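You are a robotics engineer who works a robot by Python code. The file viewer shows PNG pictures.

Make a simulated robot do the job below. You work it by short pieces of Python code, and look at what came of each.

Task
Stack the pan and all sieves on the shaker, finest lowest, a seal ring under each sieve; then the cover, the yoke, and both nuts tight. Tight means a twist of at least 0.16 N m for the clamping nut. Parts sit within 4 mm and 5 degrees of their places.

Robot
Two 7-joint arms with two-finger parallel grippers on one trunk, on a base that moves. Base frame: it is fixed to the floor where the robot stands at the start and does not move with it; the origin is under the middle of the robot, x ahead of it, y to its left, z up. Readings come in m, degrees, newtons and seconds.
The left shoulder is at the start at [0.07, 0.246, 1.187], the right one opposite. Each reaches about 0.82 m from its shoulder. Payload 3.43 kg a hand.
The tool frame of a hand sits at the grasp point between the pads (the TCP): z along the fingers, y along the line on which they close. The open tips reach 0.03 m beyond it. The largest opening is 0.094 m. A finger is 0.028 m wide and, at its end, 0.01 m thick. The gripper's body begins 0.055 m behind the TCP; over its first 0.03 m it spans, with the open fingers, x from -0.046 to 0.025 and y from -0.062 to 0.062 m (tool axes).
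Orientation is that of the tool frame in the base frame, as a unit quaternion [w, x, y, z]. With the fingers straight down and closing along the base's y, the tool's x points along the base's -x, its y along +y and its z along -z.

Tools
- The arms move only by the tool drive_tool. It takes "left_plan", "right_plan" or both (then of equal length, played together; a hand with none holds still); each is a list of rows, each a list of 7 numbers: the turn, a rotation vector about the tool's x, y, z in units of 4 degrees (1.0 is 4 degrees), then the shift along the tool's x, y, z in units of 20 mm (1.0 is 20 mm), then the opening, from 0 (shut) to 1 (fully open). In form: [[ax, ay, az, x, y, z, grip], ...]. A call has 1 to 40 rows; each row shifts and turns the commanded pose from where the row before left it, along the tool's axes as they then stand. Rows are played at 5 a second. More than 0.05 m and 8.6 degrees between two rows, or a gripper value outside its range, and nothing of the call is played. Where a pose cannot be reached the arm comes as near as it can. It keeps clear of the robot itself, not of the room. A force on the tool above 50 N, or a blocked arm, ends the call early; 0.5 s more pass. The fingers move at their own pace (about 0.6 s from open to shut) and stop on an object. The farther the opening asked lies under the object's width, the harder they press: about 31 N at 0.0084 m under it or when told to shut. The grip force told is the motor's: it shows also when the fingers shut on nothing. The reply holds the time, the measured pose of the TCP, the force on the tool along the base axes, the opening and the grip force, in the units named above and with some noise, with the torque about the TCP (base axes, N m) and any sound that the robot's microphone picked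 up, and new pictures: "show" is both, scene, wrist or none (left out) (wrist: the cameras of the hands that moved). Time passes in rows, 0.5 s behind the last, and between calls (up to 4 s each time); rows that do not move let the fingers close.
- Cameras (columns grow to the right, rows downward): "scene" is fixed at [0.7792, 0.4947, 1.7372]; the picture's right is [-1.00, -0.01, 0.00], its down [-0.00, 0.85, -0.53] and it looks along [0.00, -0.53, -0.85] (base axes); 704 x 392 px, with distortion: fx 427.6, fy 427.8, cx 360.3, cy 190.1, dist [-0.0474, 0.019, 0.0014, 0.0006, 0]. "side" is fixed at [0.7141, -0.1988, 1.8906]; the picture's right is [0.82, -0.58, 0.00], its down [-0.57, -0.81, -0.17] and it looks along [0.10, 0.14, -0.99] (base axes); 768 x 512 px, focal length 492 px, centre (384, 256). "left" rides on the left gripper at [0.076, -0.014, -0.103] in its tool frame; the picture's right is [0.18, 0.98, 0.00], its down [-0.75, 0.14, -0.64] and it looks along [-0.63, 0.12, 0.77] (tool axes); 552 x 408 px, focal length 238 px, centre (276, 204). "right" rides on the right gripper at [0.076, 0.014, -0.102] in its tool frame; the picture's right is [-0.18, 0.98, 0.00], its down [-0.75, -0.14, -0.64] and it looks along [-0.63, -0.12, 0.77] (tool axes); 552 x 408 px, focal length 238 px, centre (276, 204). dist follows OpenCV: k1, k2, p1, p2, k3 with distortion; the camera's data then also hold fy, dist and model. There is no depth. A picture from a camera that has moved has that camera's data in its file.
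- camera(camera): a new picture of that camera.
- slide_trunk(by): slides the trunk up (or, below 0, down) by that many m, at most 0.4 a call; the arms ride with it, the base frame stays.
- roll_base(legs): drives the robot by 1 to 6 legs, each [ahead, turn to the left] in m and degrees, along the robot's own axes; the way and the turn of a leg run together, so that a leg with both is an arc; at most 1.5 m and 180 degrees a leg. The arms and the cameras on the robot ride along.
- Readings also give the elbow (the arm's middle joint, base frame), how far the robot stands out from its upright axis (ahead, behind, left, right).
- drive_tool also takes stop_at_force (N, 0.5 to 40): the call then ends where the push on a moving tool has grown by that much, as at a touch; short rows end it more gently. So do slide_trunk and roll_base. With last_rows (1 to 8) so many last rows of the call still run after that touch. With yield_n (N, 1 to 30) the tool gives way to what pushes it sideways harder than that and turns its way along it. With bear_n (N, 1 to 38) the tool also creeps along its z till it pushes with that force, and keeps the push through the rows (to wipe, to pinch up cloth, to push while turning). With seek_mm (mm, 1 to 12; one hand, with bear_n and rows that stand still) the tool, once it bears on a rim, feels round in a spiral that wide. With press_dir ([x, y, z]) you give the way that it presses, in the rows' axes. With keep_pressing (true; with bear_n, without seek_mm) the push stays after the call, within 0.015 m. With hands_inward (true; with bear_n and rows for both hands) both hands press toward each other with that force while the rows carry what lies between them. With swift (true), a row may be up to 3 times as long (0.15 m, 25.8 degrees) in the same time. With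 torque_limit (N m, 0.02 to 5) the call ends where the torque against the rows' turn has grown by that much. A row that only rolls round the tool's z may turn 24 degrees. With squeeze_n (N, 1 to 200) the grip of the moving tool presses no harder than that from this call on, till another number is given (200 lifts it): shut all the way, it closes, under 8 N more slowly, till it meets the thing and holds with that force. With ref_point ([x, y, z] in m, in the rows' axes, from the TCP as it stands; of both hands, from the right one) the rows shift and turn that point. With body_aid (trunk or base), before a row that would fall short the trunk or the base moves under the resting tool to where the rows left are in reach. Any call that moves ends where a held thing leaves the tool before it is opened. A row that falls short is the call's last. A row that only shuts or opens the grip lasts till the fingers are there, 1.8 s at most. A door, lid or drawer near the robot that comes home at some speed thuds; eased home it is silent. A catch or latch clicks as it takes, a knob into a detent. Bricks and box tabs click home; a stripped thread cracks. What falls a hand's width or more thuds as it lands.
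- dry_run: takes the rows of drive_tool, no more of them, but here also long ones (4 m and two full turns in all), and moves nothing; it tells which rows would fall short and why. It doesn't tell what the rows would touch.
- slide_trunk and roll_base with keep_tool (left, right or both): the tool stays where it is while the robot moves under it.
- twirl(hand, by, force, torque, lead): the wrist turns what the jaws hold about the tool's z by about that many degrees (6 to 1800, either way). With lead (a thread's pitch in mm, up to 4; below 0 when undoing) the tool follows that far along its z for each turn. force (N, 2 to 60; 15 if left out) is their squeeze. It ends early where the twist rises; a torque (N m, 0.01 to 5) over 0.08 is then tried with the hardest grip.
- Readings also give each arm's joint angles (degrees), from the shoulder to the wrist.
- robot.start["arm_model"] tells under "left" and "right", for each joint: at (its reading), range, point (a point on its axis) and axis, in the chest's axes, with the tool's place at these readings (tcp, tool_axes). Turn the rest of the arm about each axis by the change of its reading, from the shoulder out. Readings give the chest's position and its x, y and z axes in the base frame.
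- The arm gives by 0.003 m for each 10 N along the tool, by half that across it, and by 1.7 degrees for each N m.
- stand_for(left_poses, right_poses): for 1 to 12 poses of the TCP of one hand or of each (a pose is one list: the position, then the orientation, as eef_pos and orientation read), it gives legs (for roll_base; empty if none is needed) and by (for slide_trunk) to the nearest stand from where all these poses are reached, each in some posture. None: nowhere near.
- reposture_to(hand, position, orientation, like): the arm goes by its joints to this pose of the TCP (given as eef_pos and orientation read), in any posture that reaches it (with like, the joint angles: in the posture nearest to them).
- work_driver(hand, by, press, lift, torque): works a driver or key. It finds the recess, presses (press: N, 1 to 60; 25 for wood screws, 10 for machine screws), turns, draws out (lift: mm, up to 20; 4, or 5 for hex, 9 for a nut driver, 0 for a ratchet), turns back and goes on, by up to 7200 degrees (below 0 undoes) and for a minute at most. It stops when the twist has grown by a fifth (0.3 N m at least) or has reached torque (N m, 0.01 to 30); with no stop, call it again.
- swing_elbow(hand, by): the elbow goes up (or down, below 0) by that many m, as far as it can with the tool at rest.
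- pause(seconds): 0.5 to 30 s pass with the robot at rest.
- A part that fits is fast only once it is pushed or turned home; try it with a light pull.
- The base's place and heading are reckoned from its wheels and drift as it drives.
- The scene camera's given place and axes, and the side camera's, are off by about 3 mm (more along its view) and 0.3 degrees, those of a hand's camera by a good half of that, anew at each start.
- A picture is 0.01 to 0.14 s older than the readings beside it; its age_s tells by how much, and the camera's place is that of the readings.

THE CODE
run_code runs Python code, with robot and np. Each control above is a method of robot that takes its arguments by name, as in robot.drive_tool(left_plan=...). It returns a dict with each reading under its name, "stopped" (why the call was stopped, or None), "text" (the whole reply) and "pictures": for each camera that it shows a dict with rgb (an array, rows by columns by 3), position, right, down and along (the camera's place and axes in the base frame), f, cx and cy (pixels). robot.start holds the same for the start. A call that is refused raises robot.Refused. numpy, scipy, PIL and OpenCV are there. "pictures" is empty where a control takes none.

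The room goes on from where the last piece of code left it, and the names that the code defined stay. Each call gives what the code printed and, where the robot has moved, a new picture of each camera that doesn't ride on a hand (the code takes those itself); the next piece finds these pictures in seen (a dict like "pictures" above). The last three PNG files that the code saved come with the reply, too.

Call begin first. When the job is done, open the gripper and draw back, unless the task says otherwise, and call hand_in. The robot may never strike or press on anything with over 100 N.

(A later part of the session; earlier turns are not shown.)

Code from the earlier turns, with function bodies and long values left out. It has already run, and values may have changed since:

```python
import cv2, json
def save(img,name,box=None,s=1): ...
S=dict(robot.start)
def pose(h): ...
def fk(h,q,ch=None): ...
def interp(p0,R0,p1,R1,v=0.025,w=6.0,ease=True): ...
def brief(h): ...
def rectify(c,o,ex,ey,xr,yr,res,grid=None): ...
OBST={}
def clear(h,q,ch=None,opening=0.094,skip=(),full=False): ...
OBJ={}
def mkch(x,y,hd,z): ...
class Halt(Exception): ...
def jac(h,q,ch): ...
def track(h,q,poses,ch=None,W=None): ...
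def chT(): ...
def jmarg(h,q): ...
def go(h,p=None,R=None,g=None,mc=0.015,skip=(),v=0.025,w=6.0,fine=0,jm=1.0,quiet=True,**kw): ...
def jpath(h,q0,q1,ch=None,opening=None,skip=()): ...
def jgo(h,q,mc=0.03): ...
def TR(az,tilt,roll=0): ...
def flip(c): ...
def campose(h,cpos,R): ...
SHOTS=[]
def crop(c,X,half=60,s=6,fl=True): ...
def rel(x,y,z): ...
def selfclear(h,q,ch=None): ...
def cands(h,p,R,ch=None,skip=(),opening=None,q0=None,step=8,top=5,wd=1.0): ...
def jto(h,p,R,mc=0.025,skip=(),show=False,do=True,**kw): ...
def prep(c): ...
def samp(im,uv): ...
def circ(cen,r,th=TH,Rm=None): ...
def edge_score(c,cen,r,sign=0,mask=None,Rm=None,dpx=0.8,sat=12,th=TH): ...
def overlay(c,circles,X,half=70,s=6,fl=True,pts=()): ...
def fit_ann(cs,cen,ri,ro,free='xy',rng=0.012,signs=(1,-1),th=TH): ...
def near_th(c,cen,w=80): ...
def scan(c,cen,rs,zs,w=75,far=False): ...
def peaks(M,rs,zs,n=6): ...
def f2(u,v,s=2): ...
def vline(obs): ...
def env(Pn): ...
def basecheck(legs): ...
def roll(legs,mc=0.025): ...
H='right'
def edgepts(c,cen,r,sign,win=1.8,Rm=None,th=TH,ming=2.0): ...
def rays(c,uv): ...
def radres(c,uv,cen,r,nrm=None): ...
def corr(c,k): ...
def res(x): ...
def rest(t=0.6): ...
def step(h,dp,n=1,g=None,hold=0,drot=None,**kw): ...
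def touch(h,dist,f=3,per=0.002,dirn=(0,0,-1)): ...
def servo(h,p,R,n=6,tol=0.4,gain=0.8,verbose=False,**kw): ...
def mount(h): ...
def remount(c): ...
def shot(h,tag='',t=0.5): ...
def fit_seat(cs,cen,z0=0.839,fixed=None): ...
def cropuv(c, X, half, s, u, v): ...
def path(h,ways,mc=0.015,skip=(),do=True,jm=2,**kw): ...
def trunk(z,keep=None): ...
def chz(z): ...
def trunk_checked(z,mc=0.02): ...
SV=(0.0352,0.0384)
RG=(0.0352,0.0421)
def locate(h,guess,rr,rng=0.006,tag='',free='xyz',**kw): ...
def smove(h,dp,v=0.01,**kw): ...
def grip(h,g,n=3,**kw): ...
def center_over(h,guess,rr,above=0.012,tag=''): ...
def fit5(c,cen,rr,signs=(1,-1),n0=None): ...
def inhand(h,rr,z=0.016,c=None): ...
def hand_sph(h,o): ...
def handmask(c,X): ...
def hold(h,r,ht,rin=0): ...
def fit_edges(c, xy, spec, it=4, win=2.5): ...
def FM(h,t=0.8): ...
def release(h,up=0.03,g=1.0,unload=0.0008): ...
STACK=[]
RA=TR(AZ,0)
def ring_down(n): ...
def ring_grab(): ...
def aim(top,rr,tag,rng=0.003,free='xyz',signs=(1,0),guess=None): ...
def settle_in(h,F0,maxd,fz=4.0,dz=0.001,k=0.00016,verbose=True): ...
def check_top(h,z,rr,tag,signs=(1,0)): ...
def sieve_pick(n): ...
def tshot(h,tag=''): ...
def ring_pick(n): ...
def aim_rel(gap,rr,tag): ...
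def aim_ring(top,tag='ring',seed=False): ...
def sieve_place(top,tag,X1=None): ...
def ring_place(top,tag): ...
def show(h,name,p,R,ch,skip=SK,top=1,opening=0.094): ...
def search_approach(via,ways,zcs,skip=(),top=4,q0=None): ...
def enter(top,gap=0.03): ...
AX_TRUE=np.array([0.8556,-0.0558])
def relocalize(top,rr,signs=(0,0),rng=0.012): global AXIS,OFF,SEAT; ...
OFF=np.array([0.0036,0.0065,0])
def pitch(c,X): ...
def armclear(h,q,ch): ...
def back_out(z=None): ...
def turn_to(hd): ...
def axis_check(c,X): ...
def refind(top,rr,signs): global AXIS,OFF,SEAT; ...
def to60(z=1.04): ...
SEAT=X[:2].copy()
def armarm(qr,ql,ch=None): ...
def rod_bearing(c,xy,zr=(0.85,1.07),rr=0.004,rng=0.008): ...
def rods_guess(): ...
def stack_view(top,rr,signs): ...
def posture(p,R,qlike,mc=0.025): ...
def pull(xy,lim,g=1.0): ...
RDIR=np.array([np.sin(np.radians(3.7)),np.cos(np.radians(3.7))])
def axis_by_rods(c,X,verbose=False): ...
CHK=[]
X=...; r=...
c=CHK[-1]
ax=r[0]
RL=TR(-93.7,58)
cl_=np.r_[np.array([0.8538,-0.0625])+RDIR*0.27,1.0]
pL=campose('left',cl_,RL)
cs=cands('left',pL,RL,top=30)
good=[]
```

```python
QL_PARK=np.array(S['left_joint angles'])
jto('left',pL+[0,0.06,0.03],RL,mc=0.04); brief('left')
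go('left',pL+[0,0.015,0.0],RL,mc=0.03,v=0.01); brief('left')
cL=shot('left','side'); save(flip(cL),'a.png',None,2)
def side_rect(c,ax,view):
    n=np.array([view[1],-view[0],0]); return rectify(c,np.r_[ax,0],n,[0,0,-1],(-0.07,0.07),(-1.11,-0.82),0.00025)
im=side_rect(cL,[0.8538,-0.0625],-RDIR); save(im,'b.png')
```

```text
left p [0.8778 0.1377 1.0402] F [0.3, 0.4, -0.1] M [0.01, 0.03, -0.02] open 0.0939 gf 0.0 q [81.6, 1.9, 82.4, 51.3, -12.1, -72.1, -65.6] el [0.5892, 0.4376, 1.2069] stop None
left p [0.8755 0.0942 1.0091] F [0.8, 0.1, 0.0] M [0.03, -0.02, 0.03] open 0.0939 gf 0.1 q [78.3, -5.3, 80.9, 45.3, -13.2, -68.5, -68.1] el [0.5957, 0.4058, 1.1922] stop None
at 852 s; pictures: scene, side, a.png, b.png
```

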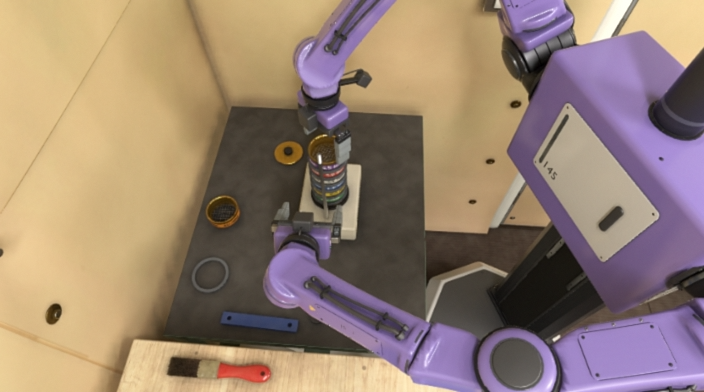

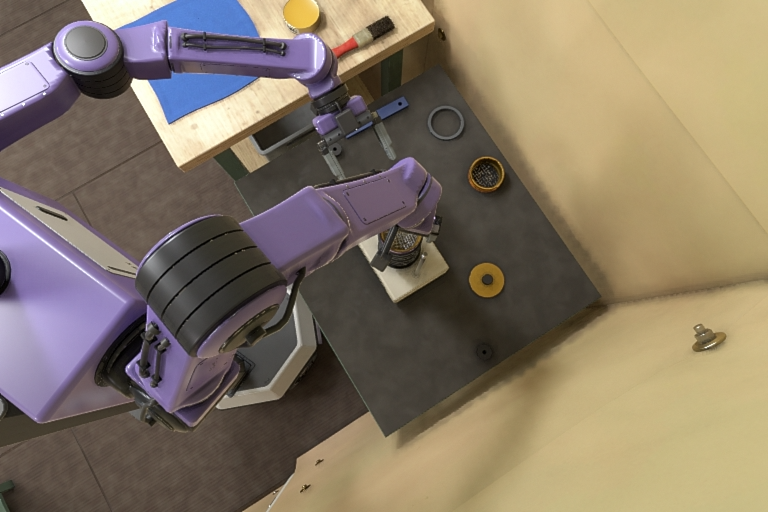

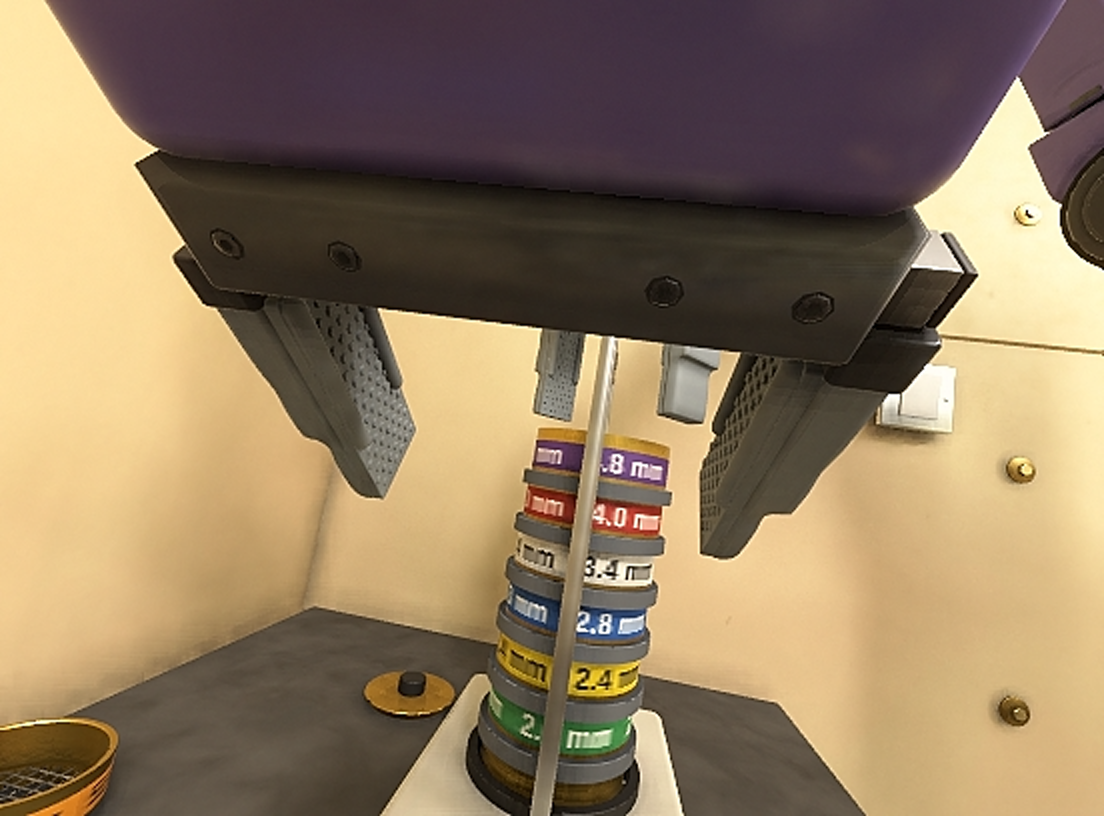

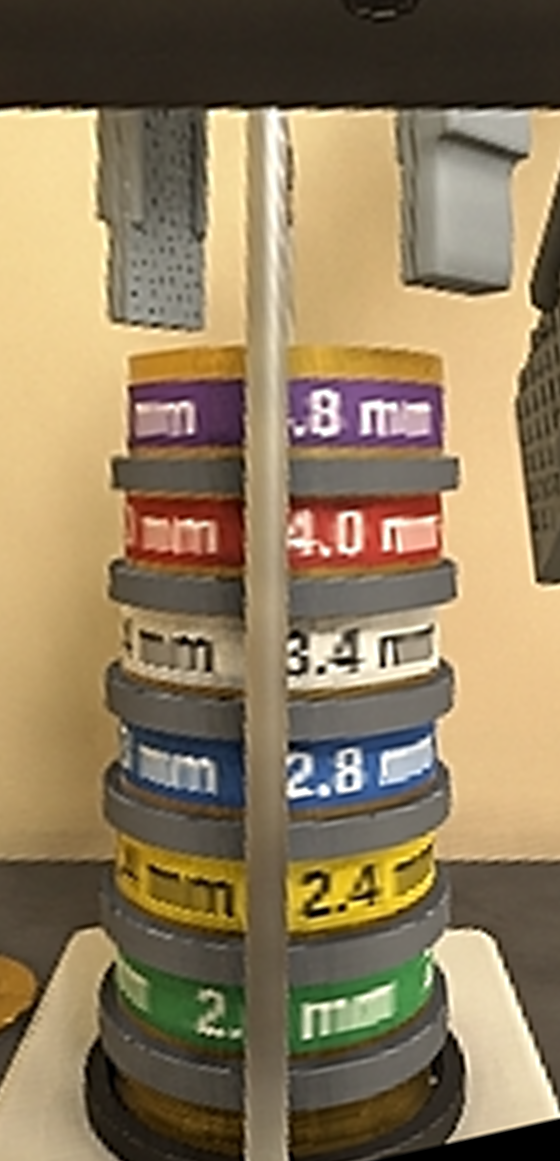

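```python
def layer_centers(c,ax,view,zs):
    im=side_rect(c,ax,view); lab=cv2.cvtColor(im.astype(np.float32)/255,cv2.COLOR_RGB2Lab); out=[]
    for z,r in zs:
        v=int((1.11-z)/0.00025); row=lab[v-6:v+7].mean(0); g=np.linalg.norm(row[4:]-row[:-4],axis=1); g=np.r_[0,0,g,0,0]; k=int(r/0.00025*1.012)
        best=max((g[m-k-3:m-k+4].max()+g[m+k-3:m+k+4].max()+0.3*(g[m-k]+g[m+k]),m) for m in range(255,305)); m=best[1]
        a=m-k-6+g[m-k-6:m-k+7].argmax(); b=m+k-6+g[m+k-6:m+k+7].argmax(); out.append(round(((a+b)/2-280)*0.25,1))
    return out
X,d,s,c=locate(H,np.r_[SEAT,1.0205],SV,0.003,'purple',signs=(1,0))
smove(H,np.r_[d[:2],0],v=0.004); X,d,s,c=locate(H,X,SV,0.0015,'purple',signs=(1,0))
smove(H,d+[0,0,0.03-0.012],v=0.004,stop_at_force=4)
X,d,s,c=locate(H,X,SV,0.0015,'purple',signs=(1,0)); tpre=d@c['pose'][1]; print(tpre*1000)
step(H,c['pose'][1]@np.array([0,tpre[1]-0.0005,0]),1)
grip(H,0.0,6,squeeze_n=10); brief(H)
for i in range(4):
    step(H,[0.0005,-0.0002,0],1,hold=3); F=np.array(S[H+'_contact_force']); print(F)
    if np.linalg.norm(F[:2])>2.5: break
c2=shot('left','side'); save(np.hstack([side_rect(cL,[0.8538,-0.0625],-RDIR),side_rect(c2,[0.8538,-0.0625],-RDIR)]),'b.png')
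```

```text
locate purple [ 0.8514 -0.0615  1.0206] rel [  0.5   0.5 -43.5] score 0.568 240
 locate purple [ 0.8513 -0.0622  1.0208] rel [ -0.5   0.1 -43.3] score 0.58 240
 locate purple [ 0.852  -0.0614  1.0213] rel [ -0.3   0.6 -18.9] score 0.562 240
[-0.133   0.7285 18.905 ]
right p [ 0.8521 -0.0616  1.0381] F [0.1, -0.5, -0.2] M [-0.03, -0.01, 0.04] open 0.0773 gf 9.5 q [151.7, 7.7, -11.4, 117.5, 7.9, -38.6, -24.2] el [0.6439, -0.0892, 1.4902] stop None
[-0.4  0.1 -0.3]
[ 0.5  0.4 -0.1]
[-0.9  0.1 -0.3]
[-0.6 -0.7 -0.1]
at 863 s; pictures: scene, side, b.png
```

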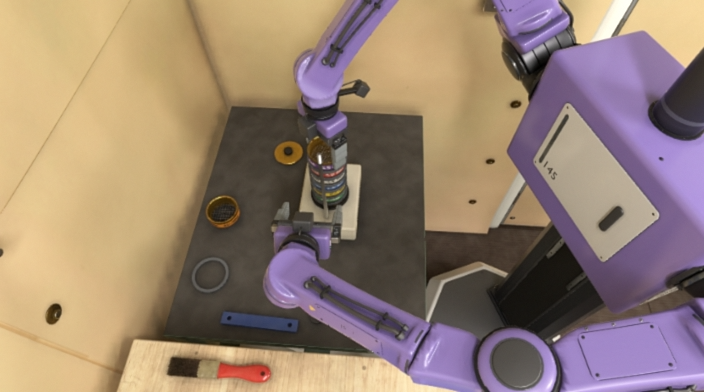

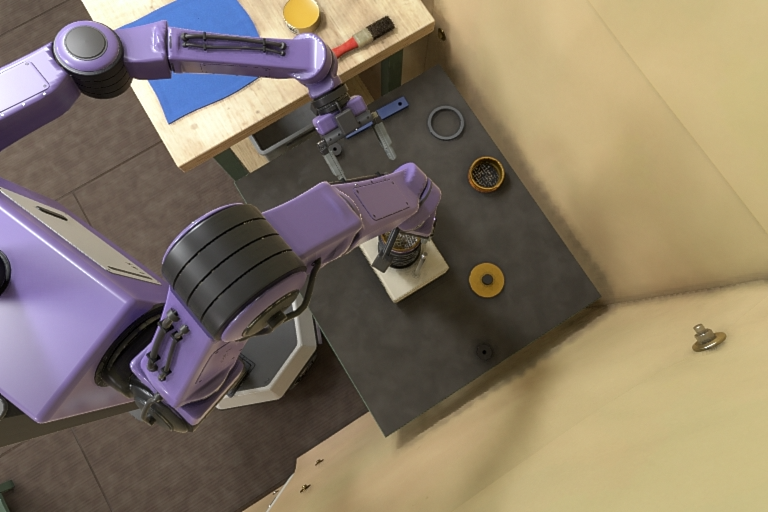

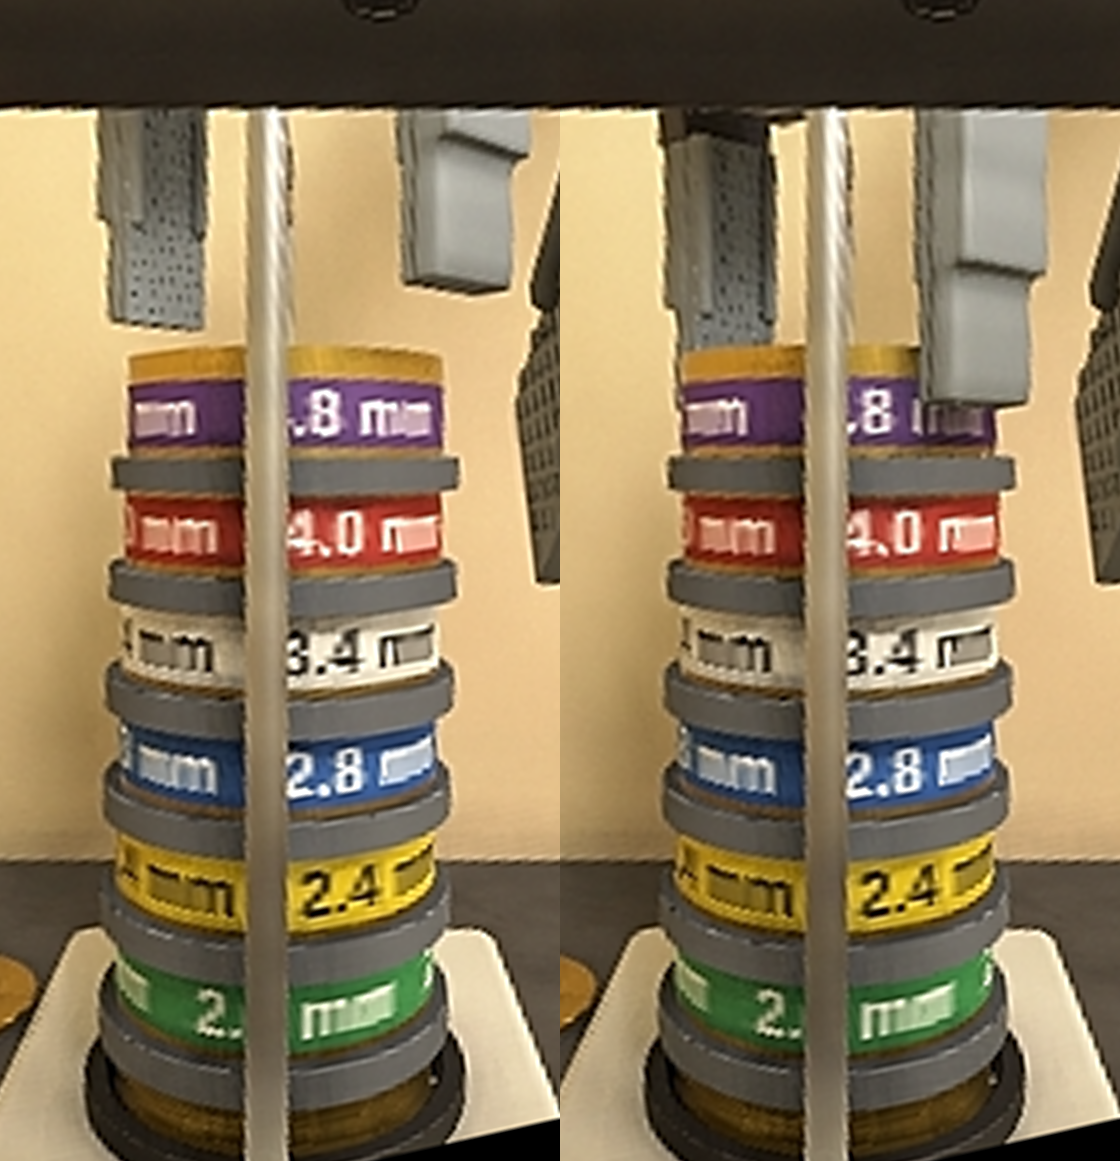

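```python
step(H,[0.0004,-0.0002,0],1,hold=2)
release(H,0.026,unload=0); X,c=check_top(H,1.0205,SV,'purple'); print(axis_by_rods(c,X))
c2=shot('left','side'); save(side_rect(c2,[0.8538,-0.0625],-RDIR),'b.png')
zs=[(1.015,0.0385),(0.993,0.0425),(0.967,0.0425),(0.941,0.0425),(0.915,0.0425),(0.889,0.0425),(0.863,0.0425)]
print(layer_centers(cL,[0.8538,-0.0625],-RDIR,zs)); print(layer_centers(c2,[0.8538,-0.0625],-RDIR,zs))
go('left',pL+[0,0.07,0.04],RL,mc=0.03); jgo('left',QL_PARK); brief('left')
SEAT=X[:2].copy()
```

```text
locate purple [ 0.8527 -0.0624  1.0201] rel [ -1.6   0.4 -44.2] score 0.584 240
  5dof [ 0.8528 -0.0623  1.0199] tilt [-0.  -0.6] res 0.15 224
None
[np.float64(1.2), np.float64(1.2), np.float64(0.6), np.float64(0.0), np.float64(-0.9), np.float64(-5.1), np.float64(-1.8)]
[np.float64(-0.5), np.float64(0.4), np.float64(0.2), np.float64(-0.4), np.float64(-0.9), np.float64(-5.9), np.float64(-1.8)]
left p [0.619  0.418  1.0717] F [0.1, 0.4, 0.4] M [-0.01, 0.01, 0.01] open 0.0939 gf 0.1 q [162.6, 19.3, 6.3, 131.8, 0.8, -39.6, 14.5] el [0.3855, 0.4854, 1.5075] stop None
at 871 s; pictures: scene, side, b.png
```

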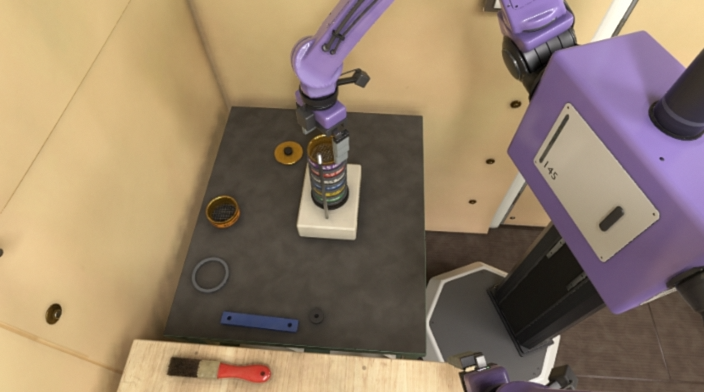

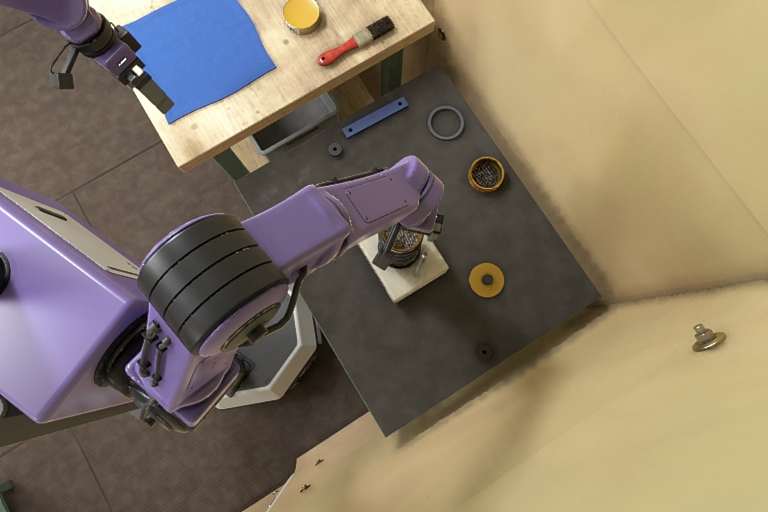

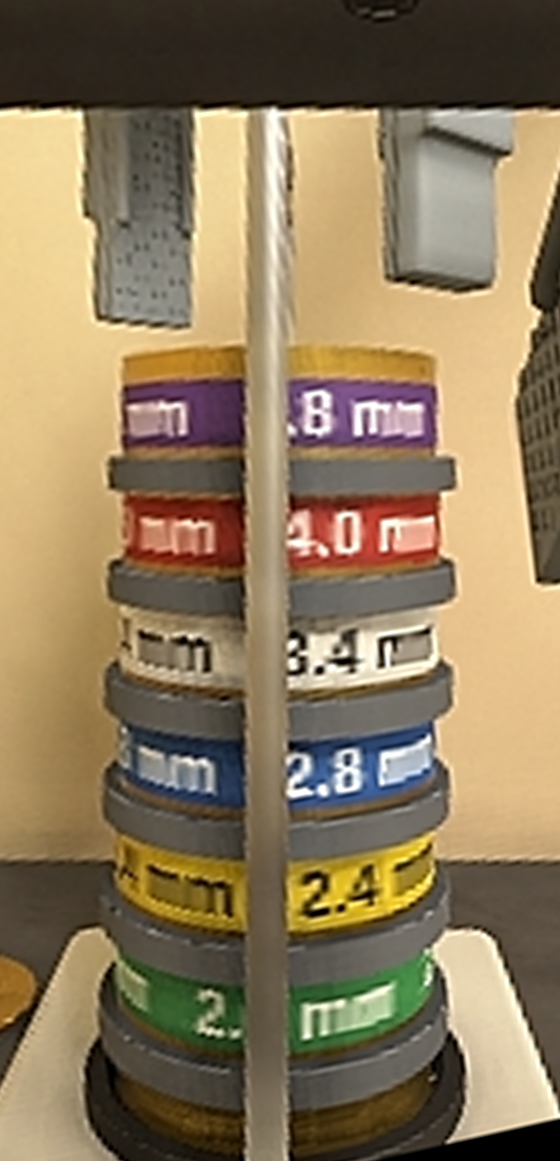

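```python
OFF[:2]=AX_TRUE-SEAT+[-0.0008,0.0003]; print(OFF); OBST['stack']=(SEAT+OFF[:2],0.0425,0.84,1.021)
back_out(1.07)
path(H,[([0.745,-0.005,1.06],TR(20,0)),([0.725,0.02,1.0],TR(20,0))],mc=0.012,jm=0.5); turn_to(60); brief(H)
RO={k:OBJ[k][:2]-OFF[:2] for k in OBJ}
R5=TR(0,0)
W=[([0.85,0.20,0.95],TR(25,0)),([1.05,0.14,0.87],R5),(np.r_[RO['r5'],0.845],R5)]
pl=path(H,W+[(np.r_[RO['r5'],0.808],R5)],do=False,skip=(('tip','table'),('fing','table'),('tip','r5'),('fing','r5'))); print(pl['q4'])
```

```text
[0.0021 0.0069 0.    ]
path (0.0097, 'fing', 'rodR') jm 4 err 0.0001 [166.   4. -12. 133.   8. -38. -23.]
path (0.0179, 'tip', 'stack') jm 4 err 0.0000 [155.  -8.   5. 138.  22. -20.  -4.]
(0.0613, 'fing', 'stack', 'right', np.float64(0.328), np.float64(0.11), 23) (np.float64(0.3283), np.float64(0.1097), 60.000000000000036)
None [0.3338, 0.1091, 60.1] [0.3297, 0.1076, 1.2534]
right p [0.6879 0.3003 1.0014] F [0.4, 0.7, -0.1] M [0.0, -0.03, -0.02] open 0.094 gf 0.0 q [155.3, -7.6, 4.8, 138.0, 21.3, -20.0, -3.6] el [0.6179, 0.1962, 1.4988] stop None
path (0.0454, 'wrist', 'wallF') jm 6 err 0.0000 [ 80.  45. -10.  34.  39. -59.  18.]
34.1518880698926
at 880 s; pictures: scene, side
```

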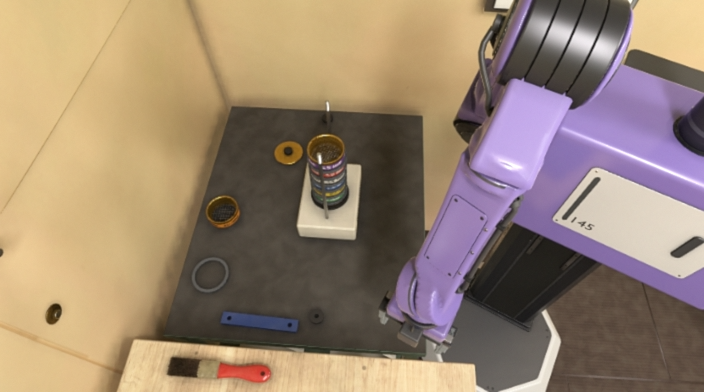

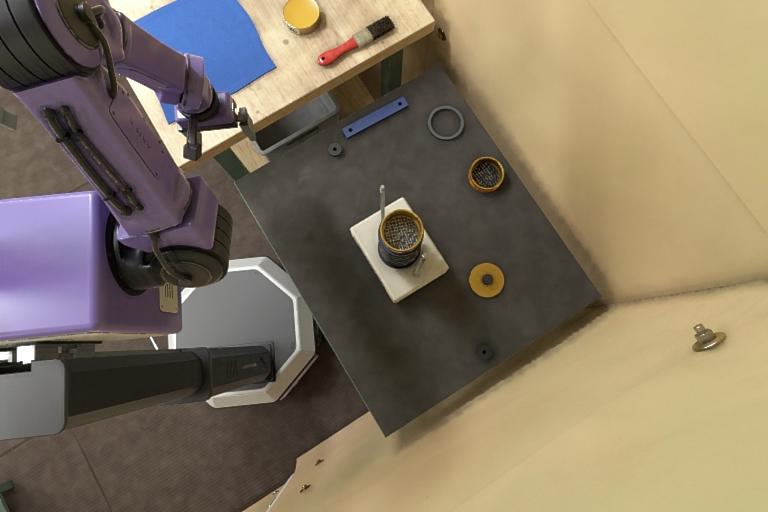

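```python
path(H,W,mc=0.02,v=0.02)
c,v=ring_pick('r5'); save(overlay(c,[(v,RG[0]),(v,RG[1])],v,100,4),'a.png')
path(H,[([1.05,0.14,0.88],R5),([0.85,0.20,0.95],TR(25,0)),([0.69,0.295,1.0],TR(60,0))],mc=0.018,v=0.02); turn_to(12); brief(H)
path(H,[([0.735,-0.04,1.055],TR(20,0))],mc=0.015,jm=0.5)
refind(1.0205,SV,(1,0)); brief(H)
```

```text
path (0.0295, 'tip', 'r5') jm 6 err 0.0000 [ 93.  45. -17.  45.  35. -57.  16.]
 locate r5 [1.1309 0.1261 0.787 ] rel [ -0.4  -2.4 -59.8] score 0.534 240
 locate r5 [1.1292 0.1254 0.7865] rel [ -0.4   1.1 -40.7] score 0.505 240
 locate r5 [1.1294 0.1262 0.7865] rel [ -0.   -0.4 -40.1] score 0.512 240
STOPPED: stopped in row 5 (right hand): the force on the tool changed by as much as was asked; the commanded pose now lies on the row's line, as far along as the tool got
right p [1.1297 0.1276 0.81  ] F [-0.6, 0.4, 1.3] M [-0.01, 0.02, 0.0] open 0.094 gf 0.0 q [81.0, 46.1, -9.0, 35.5, 36.0, -58.2, 17.5] el [0.8554, 0.1058, 1.1963] stop None
 locate r5 [1.13   0.1271 0.7861] rel [  0.2  -0.5 -24. ] score 0.494 240
 pre [-0.1 -0.5 24. ]
right p [1.1312 0.1282 0.8095] F [-0.2, 0.5, 0.5] M [-0.02, -0.03, 0.02] open 0.0854 gf 10.7 q [81.0, 46.0, -8.9, 35.3, 36.0, -58.3, 17.6] el [0.857, 0.1062, 1.195] stop None
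 opening 0.0854
path (0.0394, 'held', 'table') jm 6 err 0.0000 [155.  -6.   4. 138.  18. -19.  -1.]
(0.0511, 'fing', 'stack', 'right', np.float64(0.334), np.float64(0.109), 19) (np.float64(0.3338), np.float64(0.1091), 11.99999999999997)
None [0.3321, 0.1097, 12.4] [0.3293, 0.1074, 1.2534]
right p [ 0.7085 -0.0321  0.9995] F [-0.3, 0.3, 0.3] M [-0.03, 0.01, 0.0] open 0.0854 gf 11.2 q [154.9, -5.7, 4.4, 138.6, 15.7, -18.6, 0.7] el [0.5868, -0.0536, 1.5042] stop None
path (0.0363, 'held', 'stack') jm 6 err 0.0000 [164.  -3.   2. 135.  14. -33.  -1.]
path (0.0295, 'held', 'stack') jm 4 err 0.0000 [162.  -0.  -4. 125.  13. -43.  -1.]
 refind [ 0.8496 -0.0654  1.0205] 0.629 148 shift [-3.1 -3.1]
right p [ 0.7871 -0.0634  1.0804] F [-0.2, 0.1, 0.4] M [0.0, 0.0, -0.01] open 0.0854 gf 10.8 q [162.5, 0.1, -3.7, 125.8, 12.7, -42.2, -1.6] el [0.5657, -0.0931, 1.5204] stop None
at 917 s; pictures: scene, side, a.png, c.png
```

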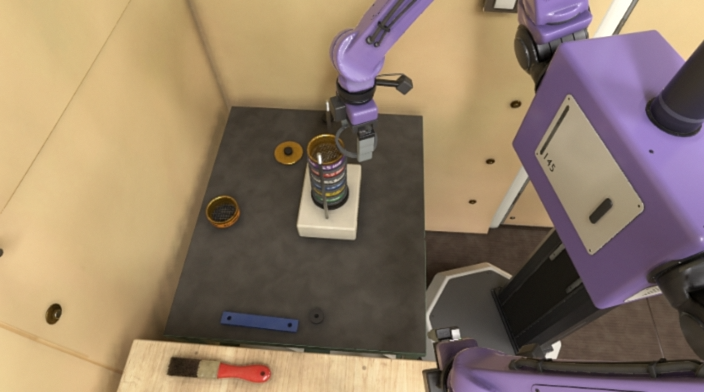

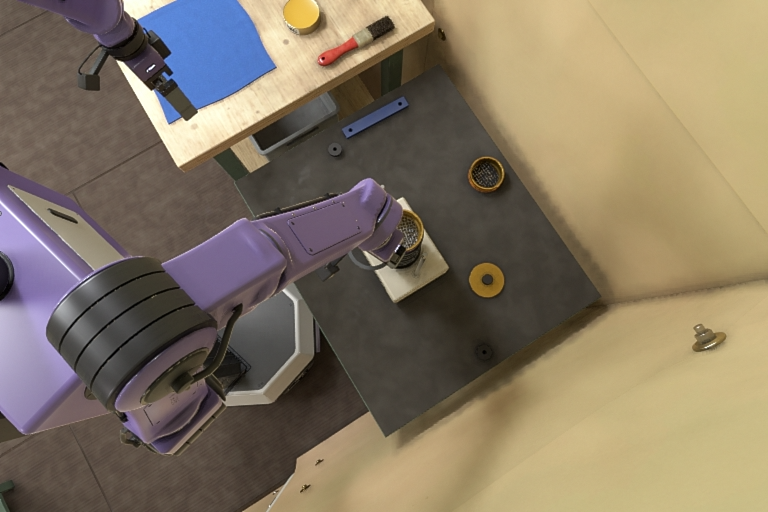

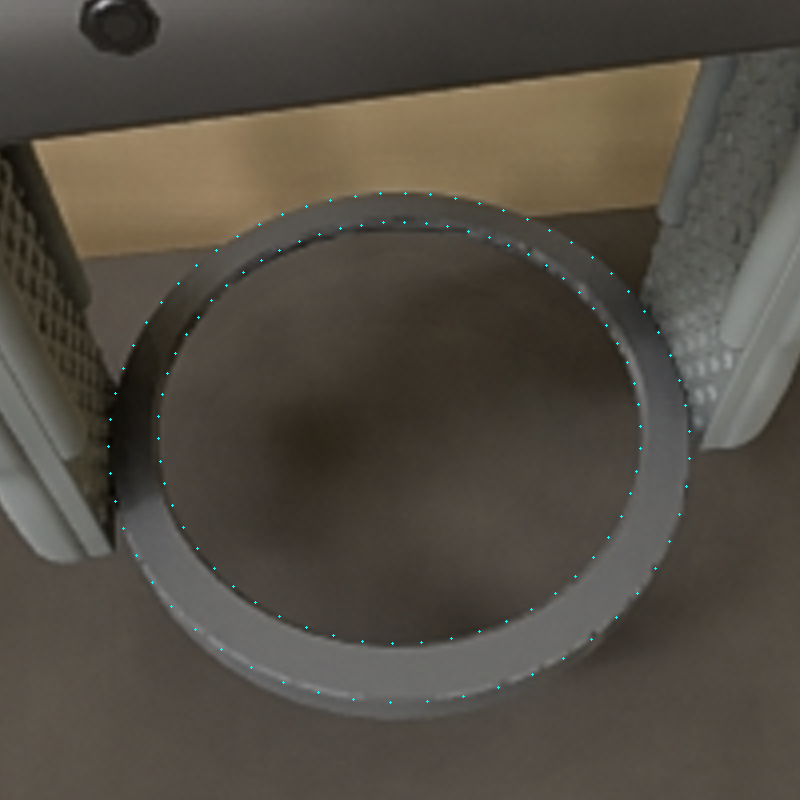

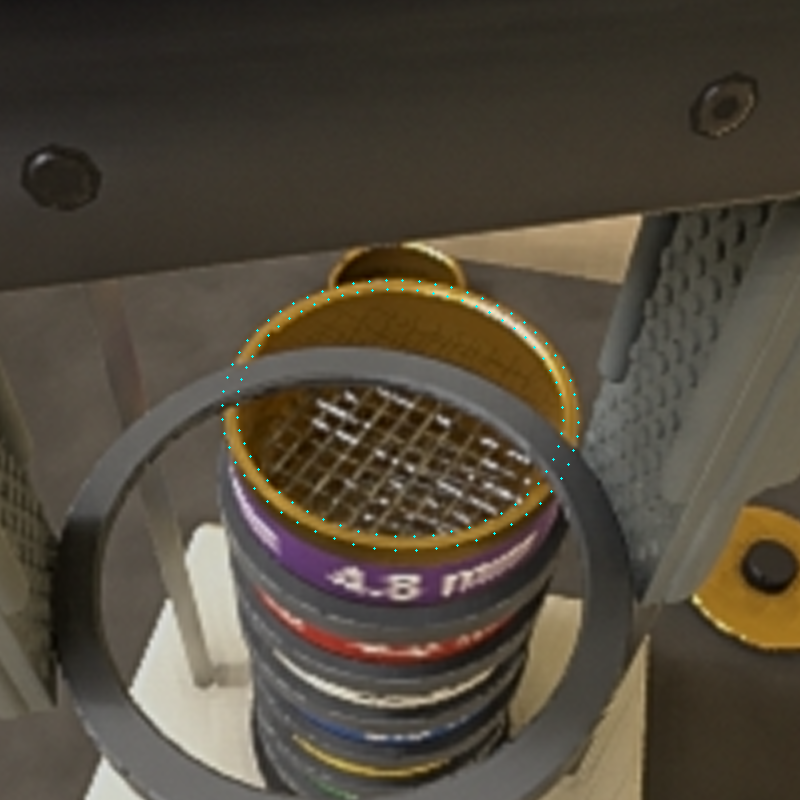

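```python
SEAT=SEAT+[0.0015,0.0005]; OFF[:2]-=[0.0015,0.0005]; AXIS=SEAT+[0.0012,0]
X=ring_place(1.0205,'purple'); print(axis_by_rods(SHOTS[-1],X)); brief(H)
```

```text
path (0.0127, 'fing', 'rodR') jm 8 err 0.0000 [155.   7.  -2. 111.   6. -52. -15.]
 aim purple [ 0.8509 -0.0648  1.0223] score 0.601 188 err [-1.6 -1.4] gap 42.4
 aim_rel [ 0.8527 -0.0635  1.02  ] score 0.571 127 err [1.  0.9]
   z1.0533 [ 0.  0. -1.] F[-0.5  0.4 -0.2]
   z1.0523 [ 0.  0. -2.] F[ 0.6  0.6 -0.2]
   z1.0518 [ 0.  0. -3.] F[-0.9 -0.2 -0.1]
   z1.0516 [ 0.  0. -4.] F[-0.3  0.4 -0.2]
   z1.0491 [ 0.  0. -5.] F[-0.3  0.2  1. ]
   z1.0468 [ 0.  0. -6.] F[-0.7  0.1  0.4]
   z1.0467 [ 0.  0. -7.] F[ 0.5  0.3 -0.1]
   z1.0460 [ 0.  0. -8.] F[-1.8  0.7  1.2]
   z1.0459 [-0.3  0.1 -9. ] F[-0.1 -0.1  3.2] [0.03, 0.04, 0.02]
ring top [ 0.8527 -0.065   1.0214] sunk 8.0
 locate ring [ 0.8531 -0.0647  1.0214] rel [  0.8   1.9 -46.3] score 0.417 240
  5dof [ 0.8528 -0.065   1.022 ] tilt [0.4 0.7] res 0.28 200
(array([ 0.8542, -0.0644]), [(0.59, 19), (0.77, 80)])
right p [ 0.8523 -0.0666  1.0677] F [-1.6, -0.5, -0.4] M [0.0, 0.05, -0.01] open 0.0941 gf 0.0 q [151.8, 7.3, -2.3, 111.2, 4.4, -47.0, -16.1] el [0.6199, -0.1176, 1.4946] stop None
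at 936 s; pictures: scene, side, a.png, b.png
```

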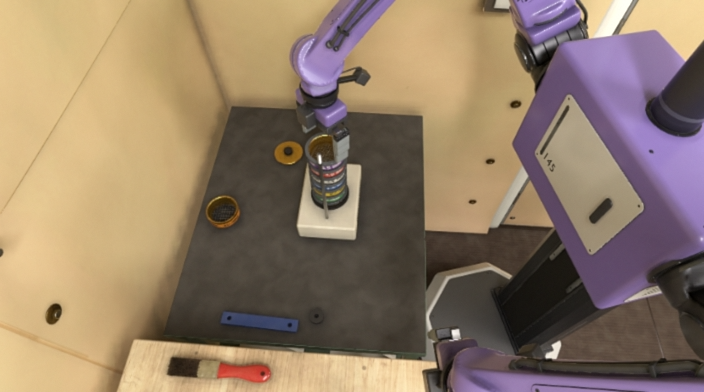

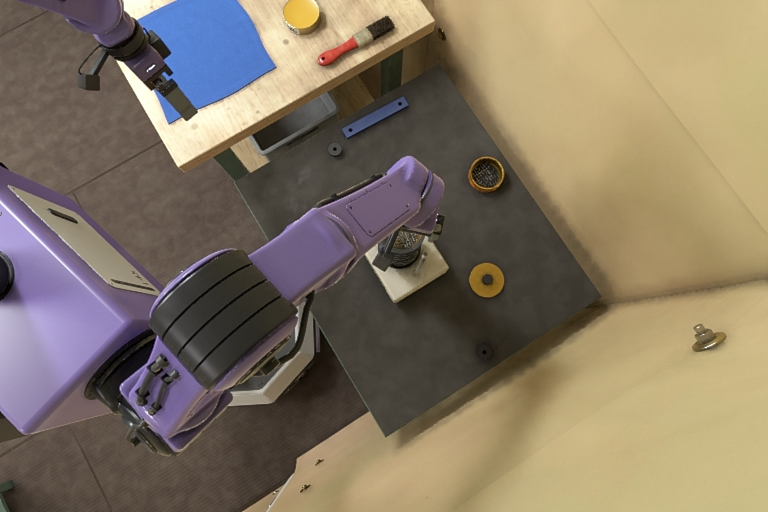

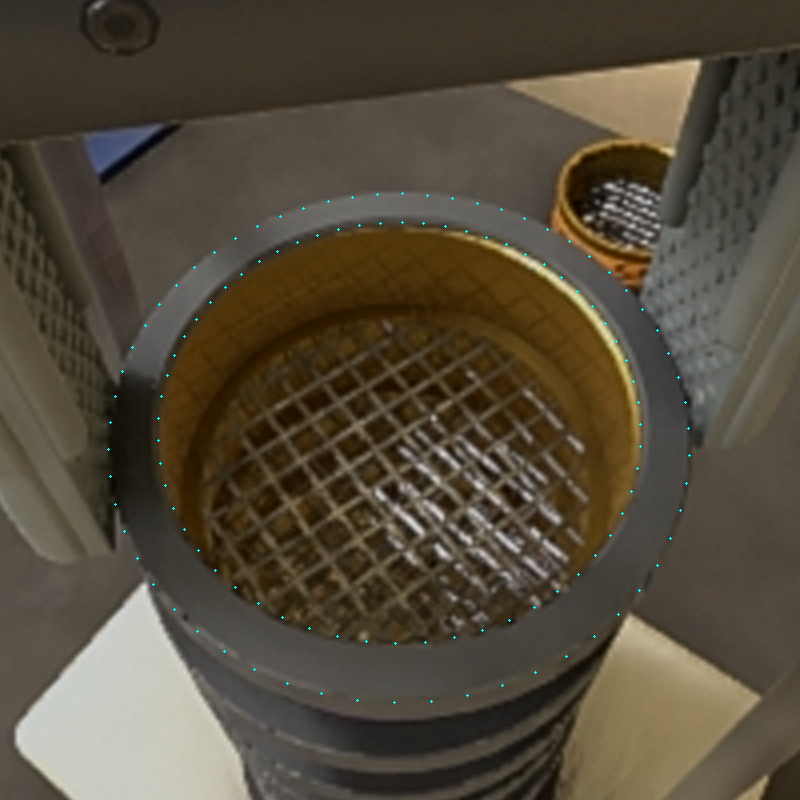

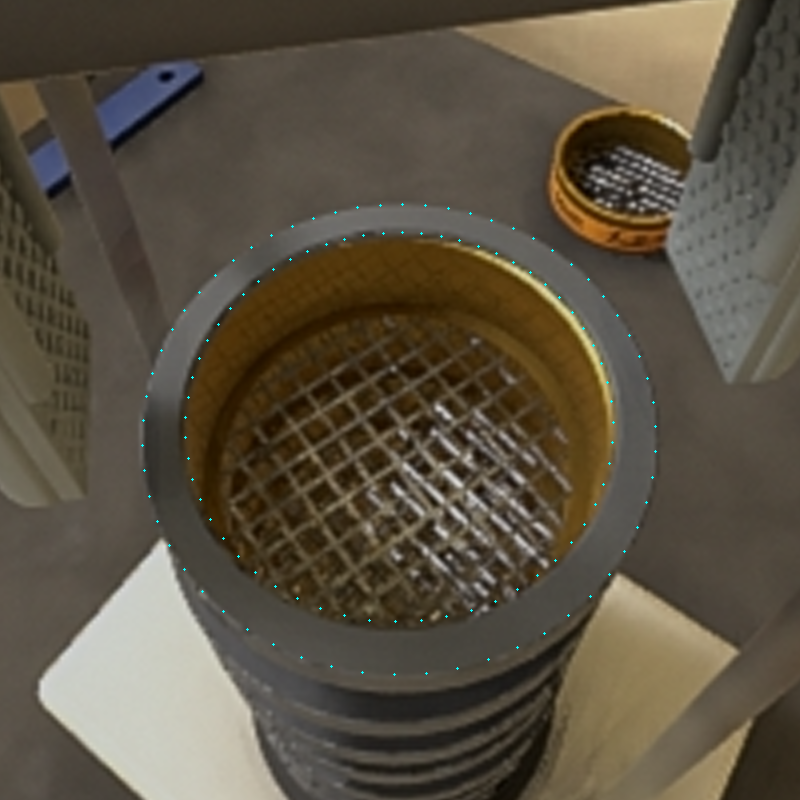

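```python
SEAT=np.array([0.853,-0.0648]); AXIS=np.array([0.8538,-0.0646]); OFF[:2]=np.array(AX_TRUE)[:2]-AXIS
OBST['stack']=(np.array(AX_TRUE)[:2],0.0425,0.84,1.0222)
brief(H)
p,R=pose(H)
path(H,[([0.783,-0.065,1.07],RA)],mc=0.005,v=0.012,jm=0.3)
print(S['chest position'],S['robot x, y, heading'])
for w in ([([0.745,-0.04,1.06],TR(20,0)),([0.71,-0.03,1.0],TR(20,0))],[([0.745,-0.005,1.06],TR(20,0)),([0.725,0.02,1.0],TR(20,0))]):
    path(H,w,do=False)
```

```text
right p [ 0.8523 -0.0666  1.0677] F [-1.6, -0.5, -0.4] M [0.0, 0.05, -0.01] open 0.0941 gf 0.0 q [151.8, 7.3, -2.3, 111.2, 4.4, -47.0, -16.1] el [0.6199, -0.1176, 1.4946] stop None
path (0.0083, 'fing', 'rodR') jm 9 err 0.0000 [161.   5.  -2. 127.   3. -40. -16.]
[0.3301, 0.1089, 1.2546] [0.3321, 0.1097, 12.5]
path (0.0181, 'tip', 'stack') jm 6 err 0.0000 [155.  -4.   5. 138.  11. -19.  -3.]
path (0.0167, 'tip', 'stack') jm 7 err 0.0000 [153. -10.  11. 132.  16. -23.   4.]
at 938 s; pictures: scene, side
```

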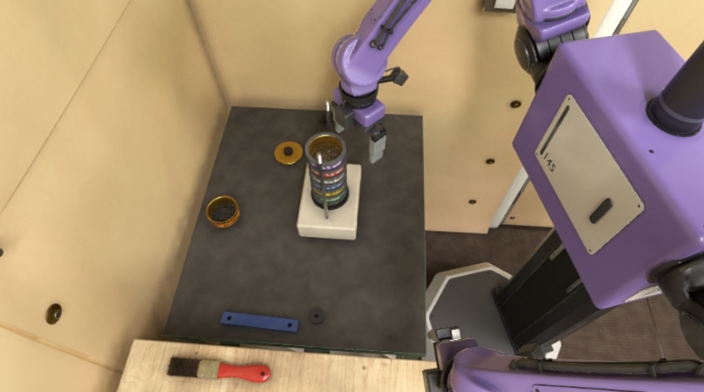

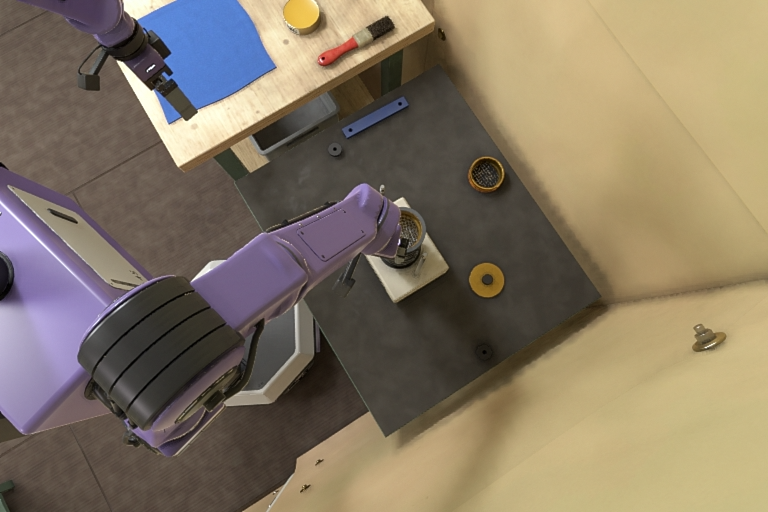

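```python
path(H,[([0.745,-0.04,1.06],TR(20,0)),([0.715,0.0,1.0],TR(20,0))],mc=0.012)
brief(H)
x,y,hd=S['robot x, y, heading']
g=OBJ['orange'].copy(); g[:2]-=OFF[:2]; g[2]=0.826
for hd2 in (55,60,66,72,80):
    for zc in (1.15,1.19,1.22,1.255):
        ch=mkch(x,y,hd2,zc); best=[]
        for az in (-30,-15,0,15,30):
            c=cands(H,g,TR(az,0),ch=ch,skip=[('tip','orange'),('fing','orange'),('tip','table')],top=1,wd=0.1)
            if c: best.append((c[0][3],az,np.round(c[0][1]),c[0][4]))
        best.sort(key=lambda b:-b[0])
        print(hd2,zc,best[:1])
```

```text
path (0.0181, 'tip', 'stack') jm 6 err 0.0000 [154.  -8.   9. 135.  14. -21.   1.]
right p [0.7153 0.0006 0.9995] F [-0.6, 0.1, 0.8] M [-0.02, -0.03, -0.01] open 0.0941 gf 0.0 q [153.7, -7.4, 9.4, 134.9, 13.7, -21.2, 1.9] el [0.5913, -0.0434, 1.4968] stop None
55 1.15 [(0.043, -30, array([143.,  72., -18.,  61., -24., -63.,  59.]), 27)]
55 1.19 [(0.043, -30, array([114.,  58., -23.,  56.,  18., -54.,  36.]), 56)]
55 1.22 [(0.043, -30, array([100.,  54., -23.,  51.,  35., -55.,  30.]), 70)]
55 1.255 [(0.043, -30, array([ 89.,  57., -10.,  43.,  29., -55.,  33.]), 80)]
60 1.15 [(0.043, -30, array([113.,  49., -50.,  62.,  57., -62.,  19.]), 57)]
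60 1.19 [(0.043, -30, array([112.,  57., -37.,  58.,  40., -56.,  24.]), 58)]
60 1.22 [(0.043, -30, array([100.,  57., -32.,  53.,  46., -56.,  23.]), 70)]
60 1.255 [(0.043, -30, array([ 87.,  57., -23.,  45.,  51., -57.,  23.]), 80)]
66 1.15 [(0.043, -30, array([124.,  59., -55.,  63.,  48., -59.,  19.]), 46)]
66 1.19 [(0.043, -30, array([117.,  64., -45.,  58.,  42., -56.,  21.]), 53)]
66 1.22 [(0.043, -30, array([109.,  68., -34.,  53.,  38., -54.,  23.]), 61)]
66 1.255 [(0.043, -30, array([ 88.,  69., -18.,  46.,  42., -55.,  23.]), 78)]
72 1.15 [(0.043, -30, array([134.,  66., -67.,  61.,  47., -60.,  17.]), 36)]
72 1.19 [(0.043, -30, array([128.,  72., -57.,  56.,  42., -57.,  19.]), 42)]
72 1.22 [(0.043, -30, array([107.,  74., -41.,  51.,  48., -57.,  18.]), 63)]
72 1.255 [(0.043, -30, array([ 83.,  78., -13.,  44.,  42., -56.,  21.]), 69)]
80 1.15 [(0.043, -30, array([116.,  74., -72.,  56.,  77., -71.,  10.]), 54)]
80 1.19 [(0.043, -30, array([142.,  81., -80.,  51.,  53., -62.,  15.]), 28)]
80 1.22 [(0.043, -30, array([126.,  86., -61.,  45.,  48., -60.,  17.]), 44)]
80 1.255 [(0.043, -30, array([ 37.,  76.,   3.,  36.,  80., -68.,  15.]), 71)]
at 942 s; pictures: scene, side
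```

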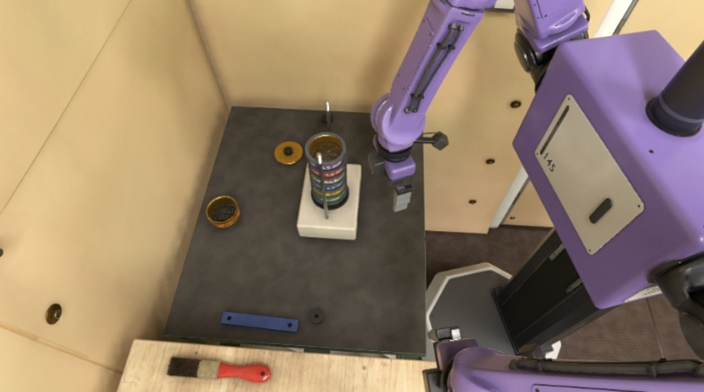

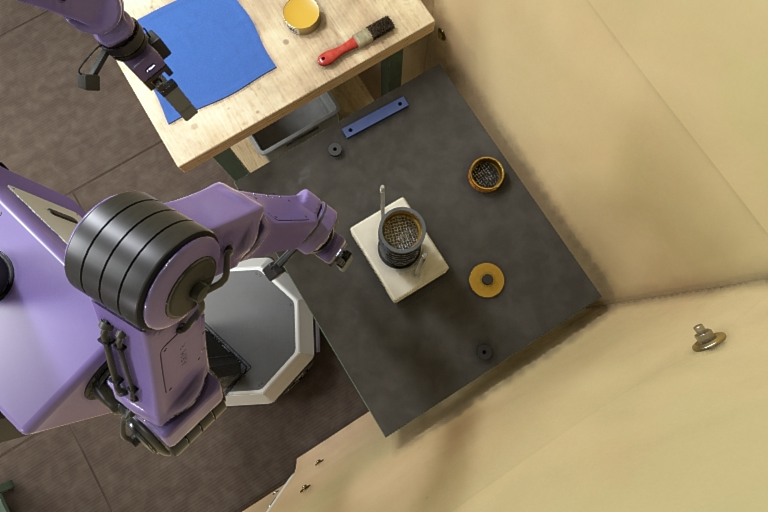

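```python
q0=np.array(S[H+'_joint angles'])
def simpath(hd2,zc,ways,skip=(),q=None,verbose=False):
    ch=mkch(x,y,hd2,zc); q=q0 if q is None else q
    p0,R0=fk(H,q,ch)[:2]; poses=[]
    for p,R in ways: poses+=interp(p0,R0,np.array(p,float),R,0.012,4,False); p0,R0=np.array(p,float),R
    o=track(H,q,poses,ch); c2=(ch[0]+OFF,ch[1])
    F=[clear(H,a[0],c2,0.094,skip,True) for a in o]
    arm=min(min([f for f in ff if f[1] in ('upper','fore','wrist') and 'wall' not in f[2]]+[(1,)]) for ff in F); al=min(ff[0] for ff in F)
    return arm,al,round(max(a[1] for a in o),4),round(min(jmarg(H,a[0]) for a in o)),np.round(o[-1][0])
sk=[('tip','orange'),('fing','orange'),('tip','table')]
for hd2 in (55,60,66,72):
    for zc in (1.19,1.22,1.255):
        for az in (0,-25):
            ways=[([0.85,0.20,0.97],TR(25,0)),([1.05,0.12,0.93],TR(az,0)),(np.r_[g[:2],0.88],TR(az,0)),(g,TR(az,0))]
            print(hd2,zc,az,simpath(hd2,zc,ways,sk))
```

```text
55 1.19 0 ((0.0438, 'fore', 'rodL'), (0.0236, 'tip', 'bench'), np.float64(0.0), 8, array([112.,  56., -25.,  56.,  23., -55.,   4.]))
55 1.19 -25 ((0.0427, 'fore', 'rodL'), (0.0236, 'tip', 'bench'), np.float64(0.0), 8, array([110.,  53., -29.,  56.,  33., -56.,  25.]))
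55 1.22 0 ((0.046, 'fore', 'rodL'), (0.035, 'fing', 'table'), np.float64(0.0), 9, array([103.,  57., -18.,  51.,  25., -54.,   3.]))
55 1.22 -25 ((0.0447, 'fore', 'rodL'), (0.035, 'fing', 'table'), np.float64(0.0), 9, array([101.,  54., -23.,  51.,  34., -55.,  25.]))
55 1.255 0 ((0.0437, 'fore', 'rodL'), (0.035, 'fing', 'table'), np.float64(0.0), 9, array([ 89.,  57.,  -9.,  43.,  28., -55.,   3.]))
55 1.255 -25 ((0.0423, 'fore', 'rodL'), (0.035, 'fing', 'table'), np.float64(0.0), 9, array([ 88.,  54., -15.,  43.,  37., -56.,  25.]))
60 1.19 0 ((0.0484, 'fore', 'rodL'), (0.0171, 'tip', 'bench'), np.float64(0.0), 6, array([121.,  63., -32.,  58.,  19., -54.,   3.]))
60 1.19 -25 ((0.0485, 'fore', 'rodL'), (0.0171, 'tip', 'bench'), np.float64(0.0), 6, array([116.,  60., -34.,  58.,  30., -54.,  24.]))
60 1.22 0 ((0.0511, 'fore', 'rodL'), (0.035, 'fing', 'table'), np.float64(0.0), 7, array([109.,  65., -22.,  53.,  20., -53.,   3.]))
60 1.22 -25 ((0.051, 'fore', 'rodL'), (0.035, 'fing', 'table'), np.float64(0.0), 7, array([106.,  62., -26.,  53.,  31., -54.,  23.]))
60 1.255 0 ((0.0499, 'fore', 'rodL'), (0.035, 'fing', 'table'), np.float64(0.0), 7, array([ 91.,  65.,  -8.,  45.,  24., -53.,   2.]))
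60 1.255 -25 ((0.0494, 'fore', 'rodL'), (0.035, 'fing', 'table'), np.float64(0.0), 7, array([ 90.,  62., -14.,  45.,  34., -54.,  23.]))
66 1.19 0 ((0.0498, 'fore', 'rodL'), (0.0165, 'tip', 'bench'), np.float64(0.0), 3, array([137.,  71., -46.,  58.,  15., -53.,   2.]))
66 1.19 -25 ((0.0514, 'fore', 'rodL'), (0.0165, 'tip', 'bench'), np.float64(0.0), 3, array([129.,  69., -45.,  58.,  25., -54.,  23.]))
66 1.22 0 ((0.0519, 'fore', 'rodL'), (0.035, 'fing', 'table'), np.float64(0.0), 3, array([125.,  76., -32.,  53.,  11., -53.,   4.]))
66 1.22 -25 ((0.0536, 'fore', 'rodL'), (0.035, 'fing', 'table'), np.float64(0.0), 3, array([117.,  72., -32.,  53.,  23., -53.,  24.]))
66 1.255 0 ((0.0506, 'fore', 'rodL'), (0.035, 'fing', 'table'), np.float64(0.0), 4, array([ 95.,  79.,  -1.,  46.,   8., -53.,   5.]))
66 1.255 -25 ((0.0523, 'fore', 'rodL'), (0.035, 'fing', 'table'), np.float64(0.0), 4, array([ 93.,  75.,  -9.,  46.,  23., -53.,  24.]))
72 1.19 0 ((0.0469, 'fore', 'rodL'), (0.0163, 'tip', 'bench'), np.float64(0.0045), 0, array([168.,  77., -76.,  56.,  12., -54.,   1.]))
72 1.19 -25 ((0.0489, 'fore', 'rodL'), (0.0163, 'tip', 'bench'), np.float64(0.0045), 0, array([158.,  76., -70.,  56.,  18., -54.,  24.]))
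72 1.22 0 ((0.0494, 'fore', 'rodL'), (0.035, 'fing', 'table'), np.float64(0.0014), 0, array([159.,  82., -67.,  51.,  11., -54.,   1.]))
72 1.22 -25 ((0.0507, 'fore', 'rodL'), (0.035, 'fing', 'table'), np.float64(0.0014), 0, array([148.,  81., -59.,  51.,  16., -54.,  24.]))
72 1.255 0 ((0.045, 'fore', 'rodL'), (0.035, 'fing', 'table'), np.float64(0.0), 1, array([148.,  90., -49.,  44.,   2., -55.,   5.]))
72 1.255 -25 ((0.0448, 'fore', 'rodL'), (0.035, 'fing', 'table'), np.float64(0.0), 1, array([136.,  91., -36.,  44.,   1., -55.,  30.]))
at 942 s; pictures: none, as the robot has not moved
```

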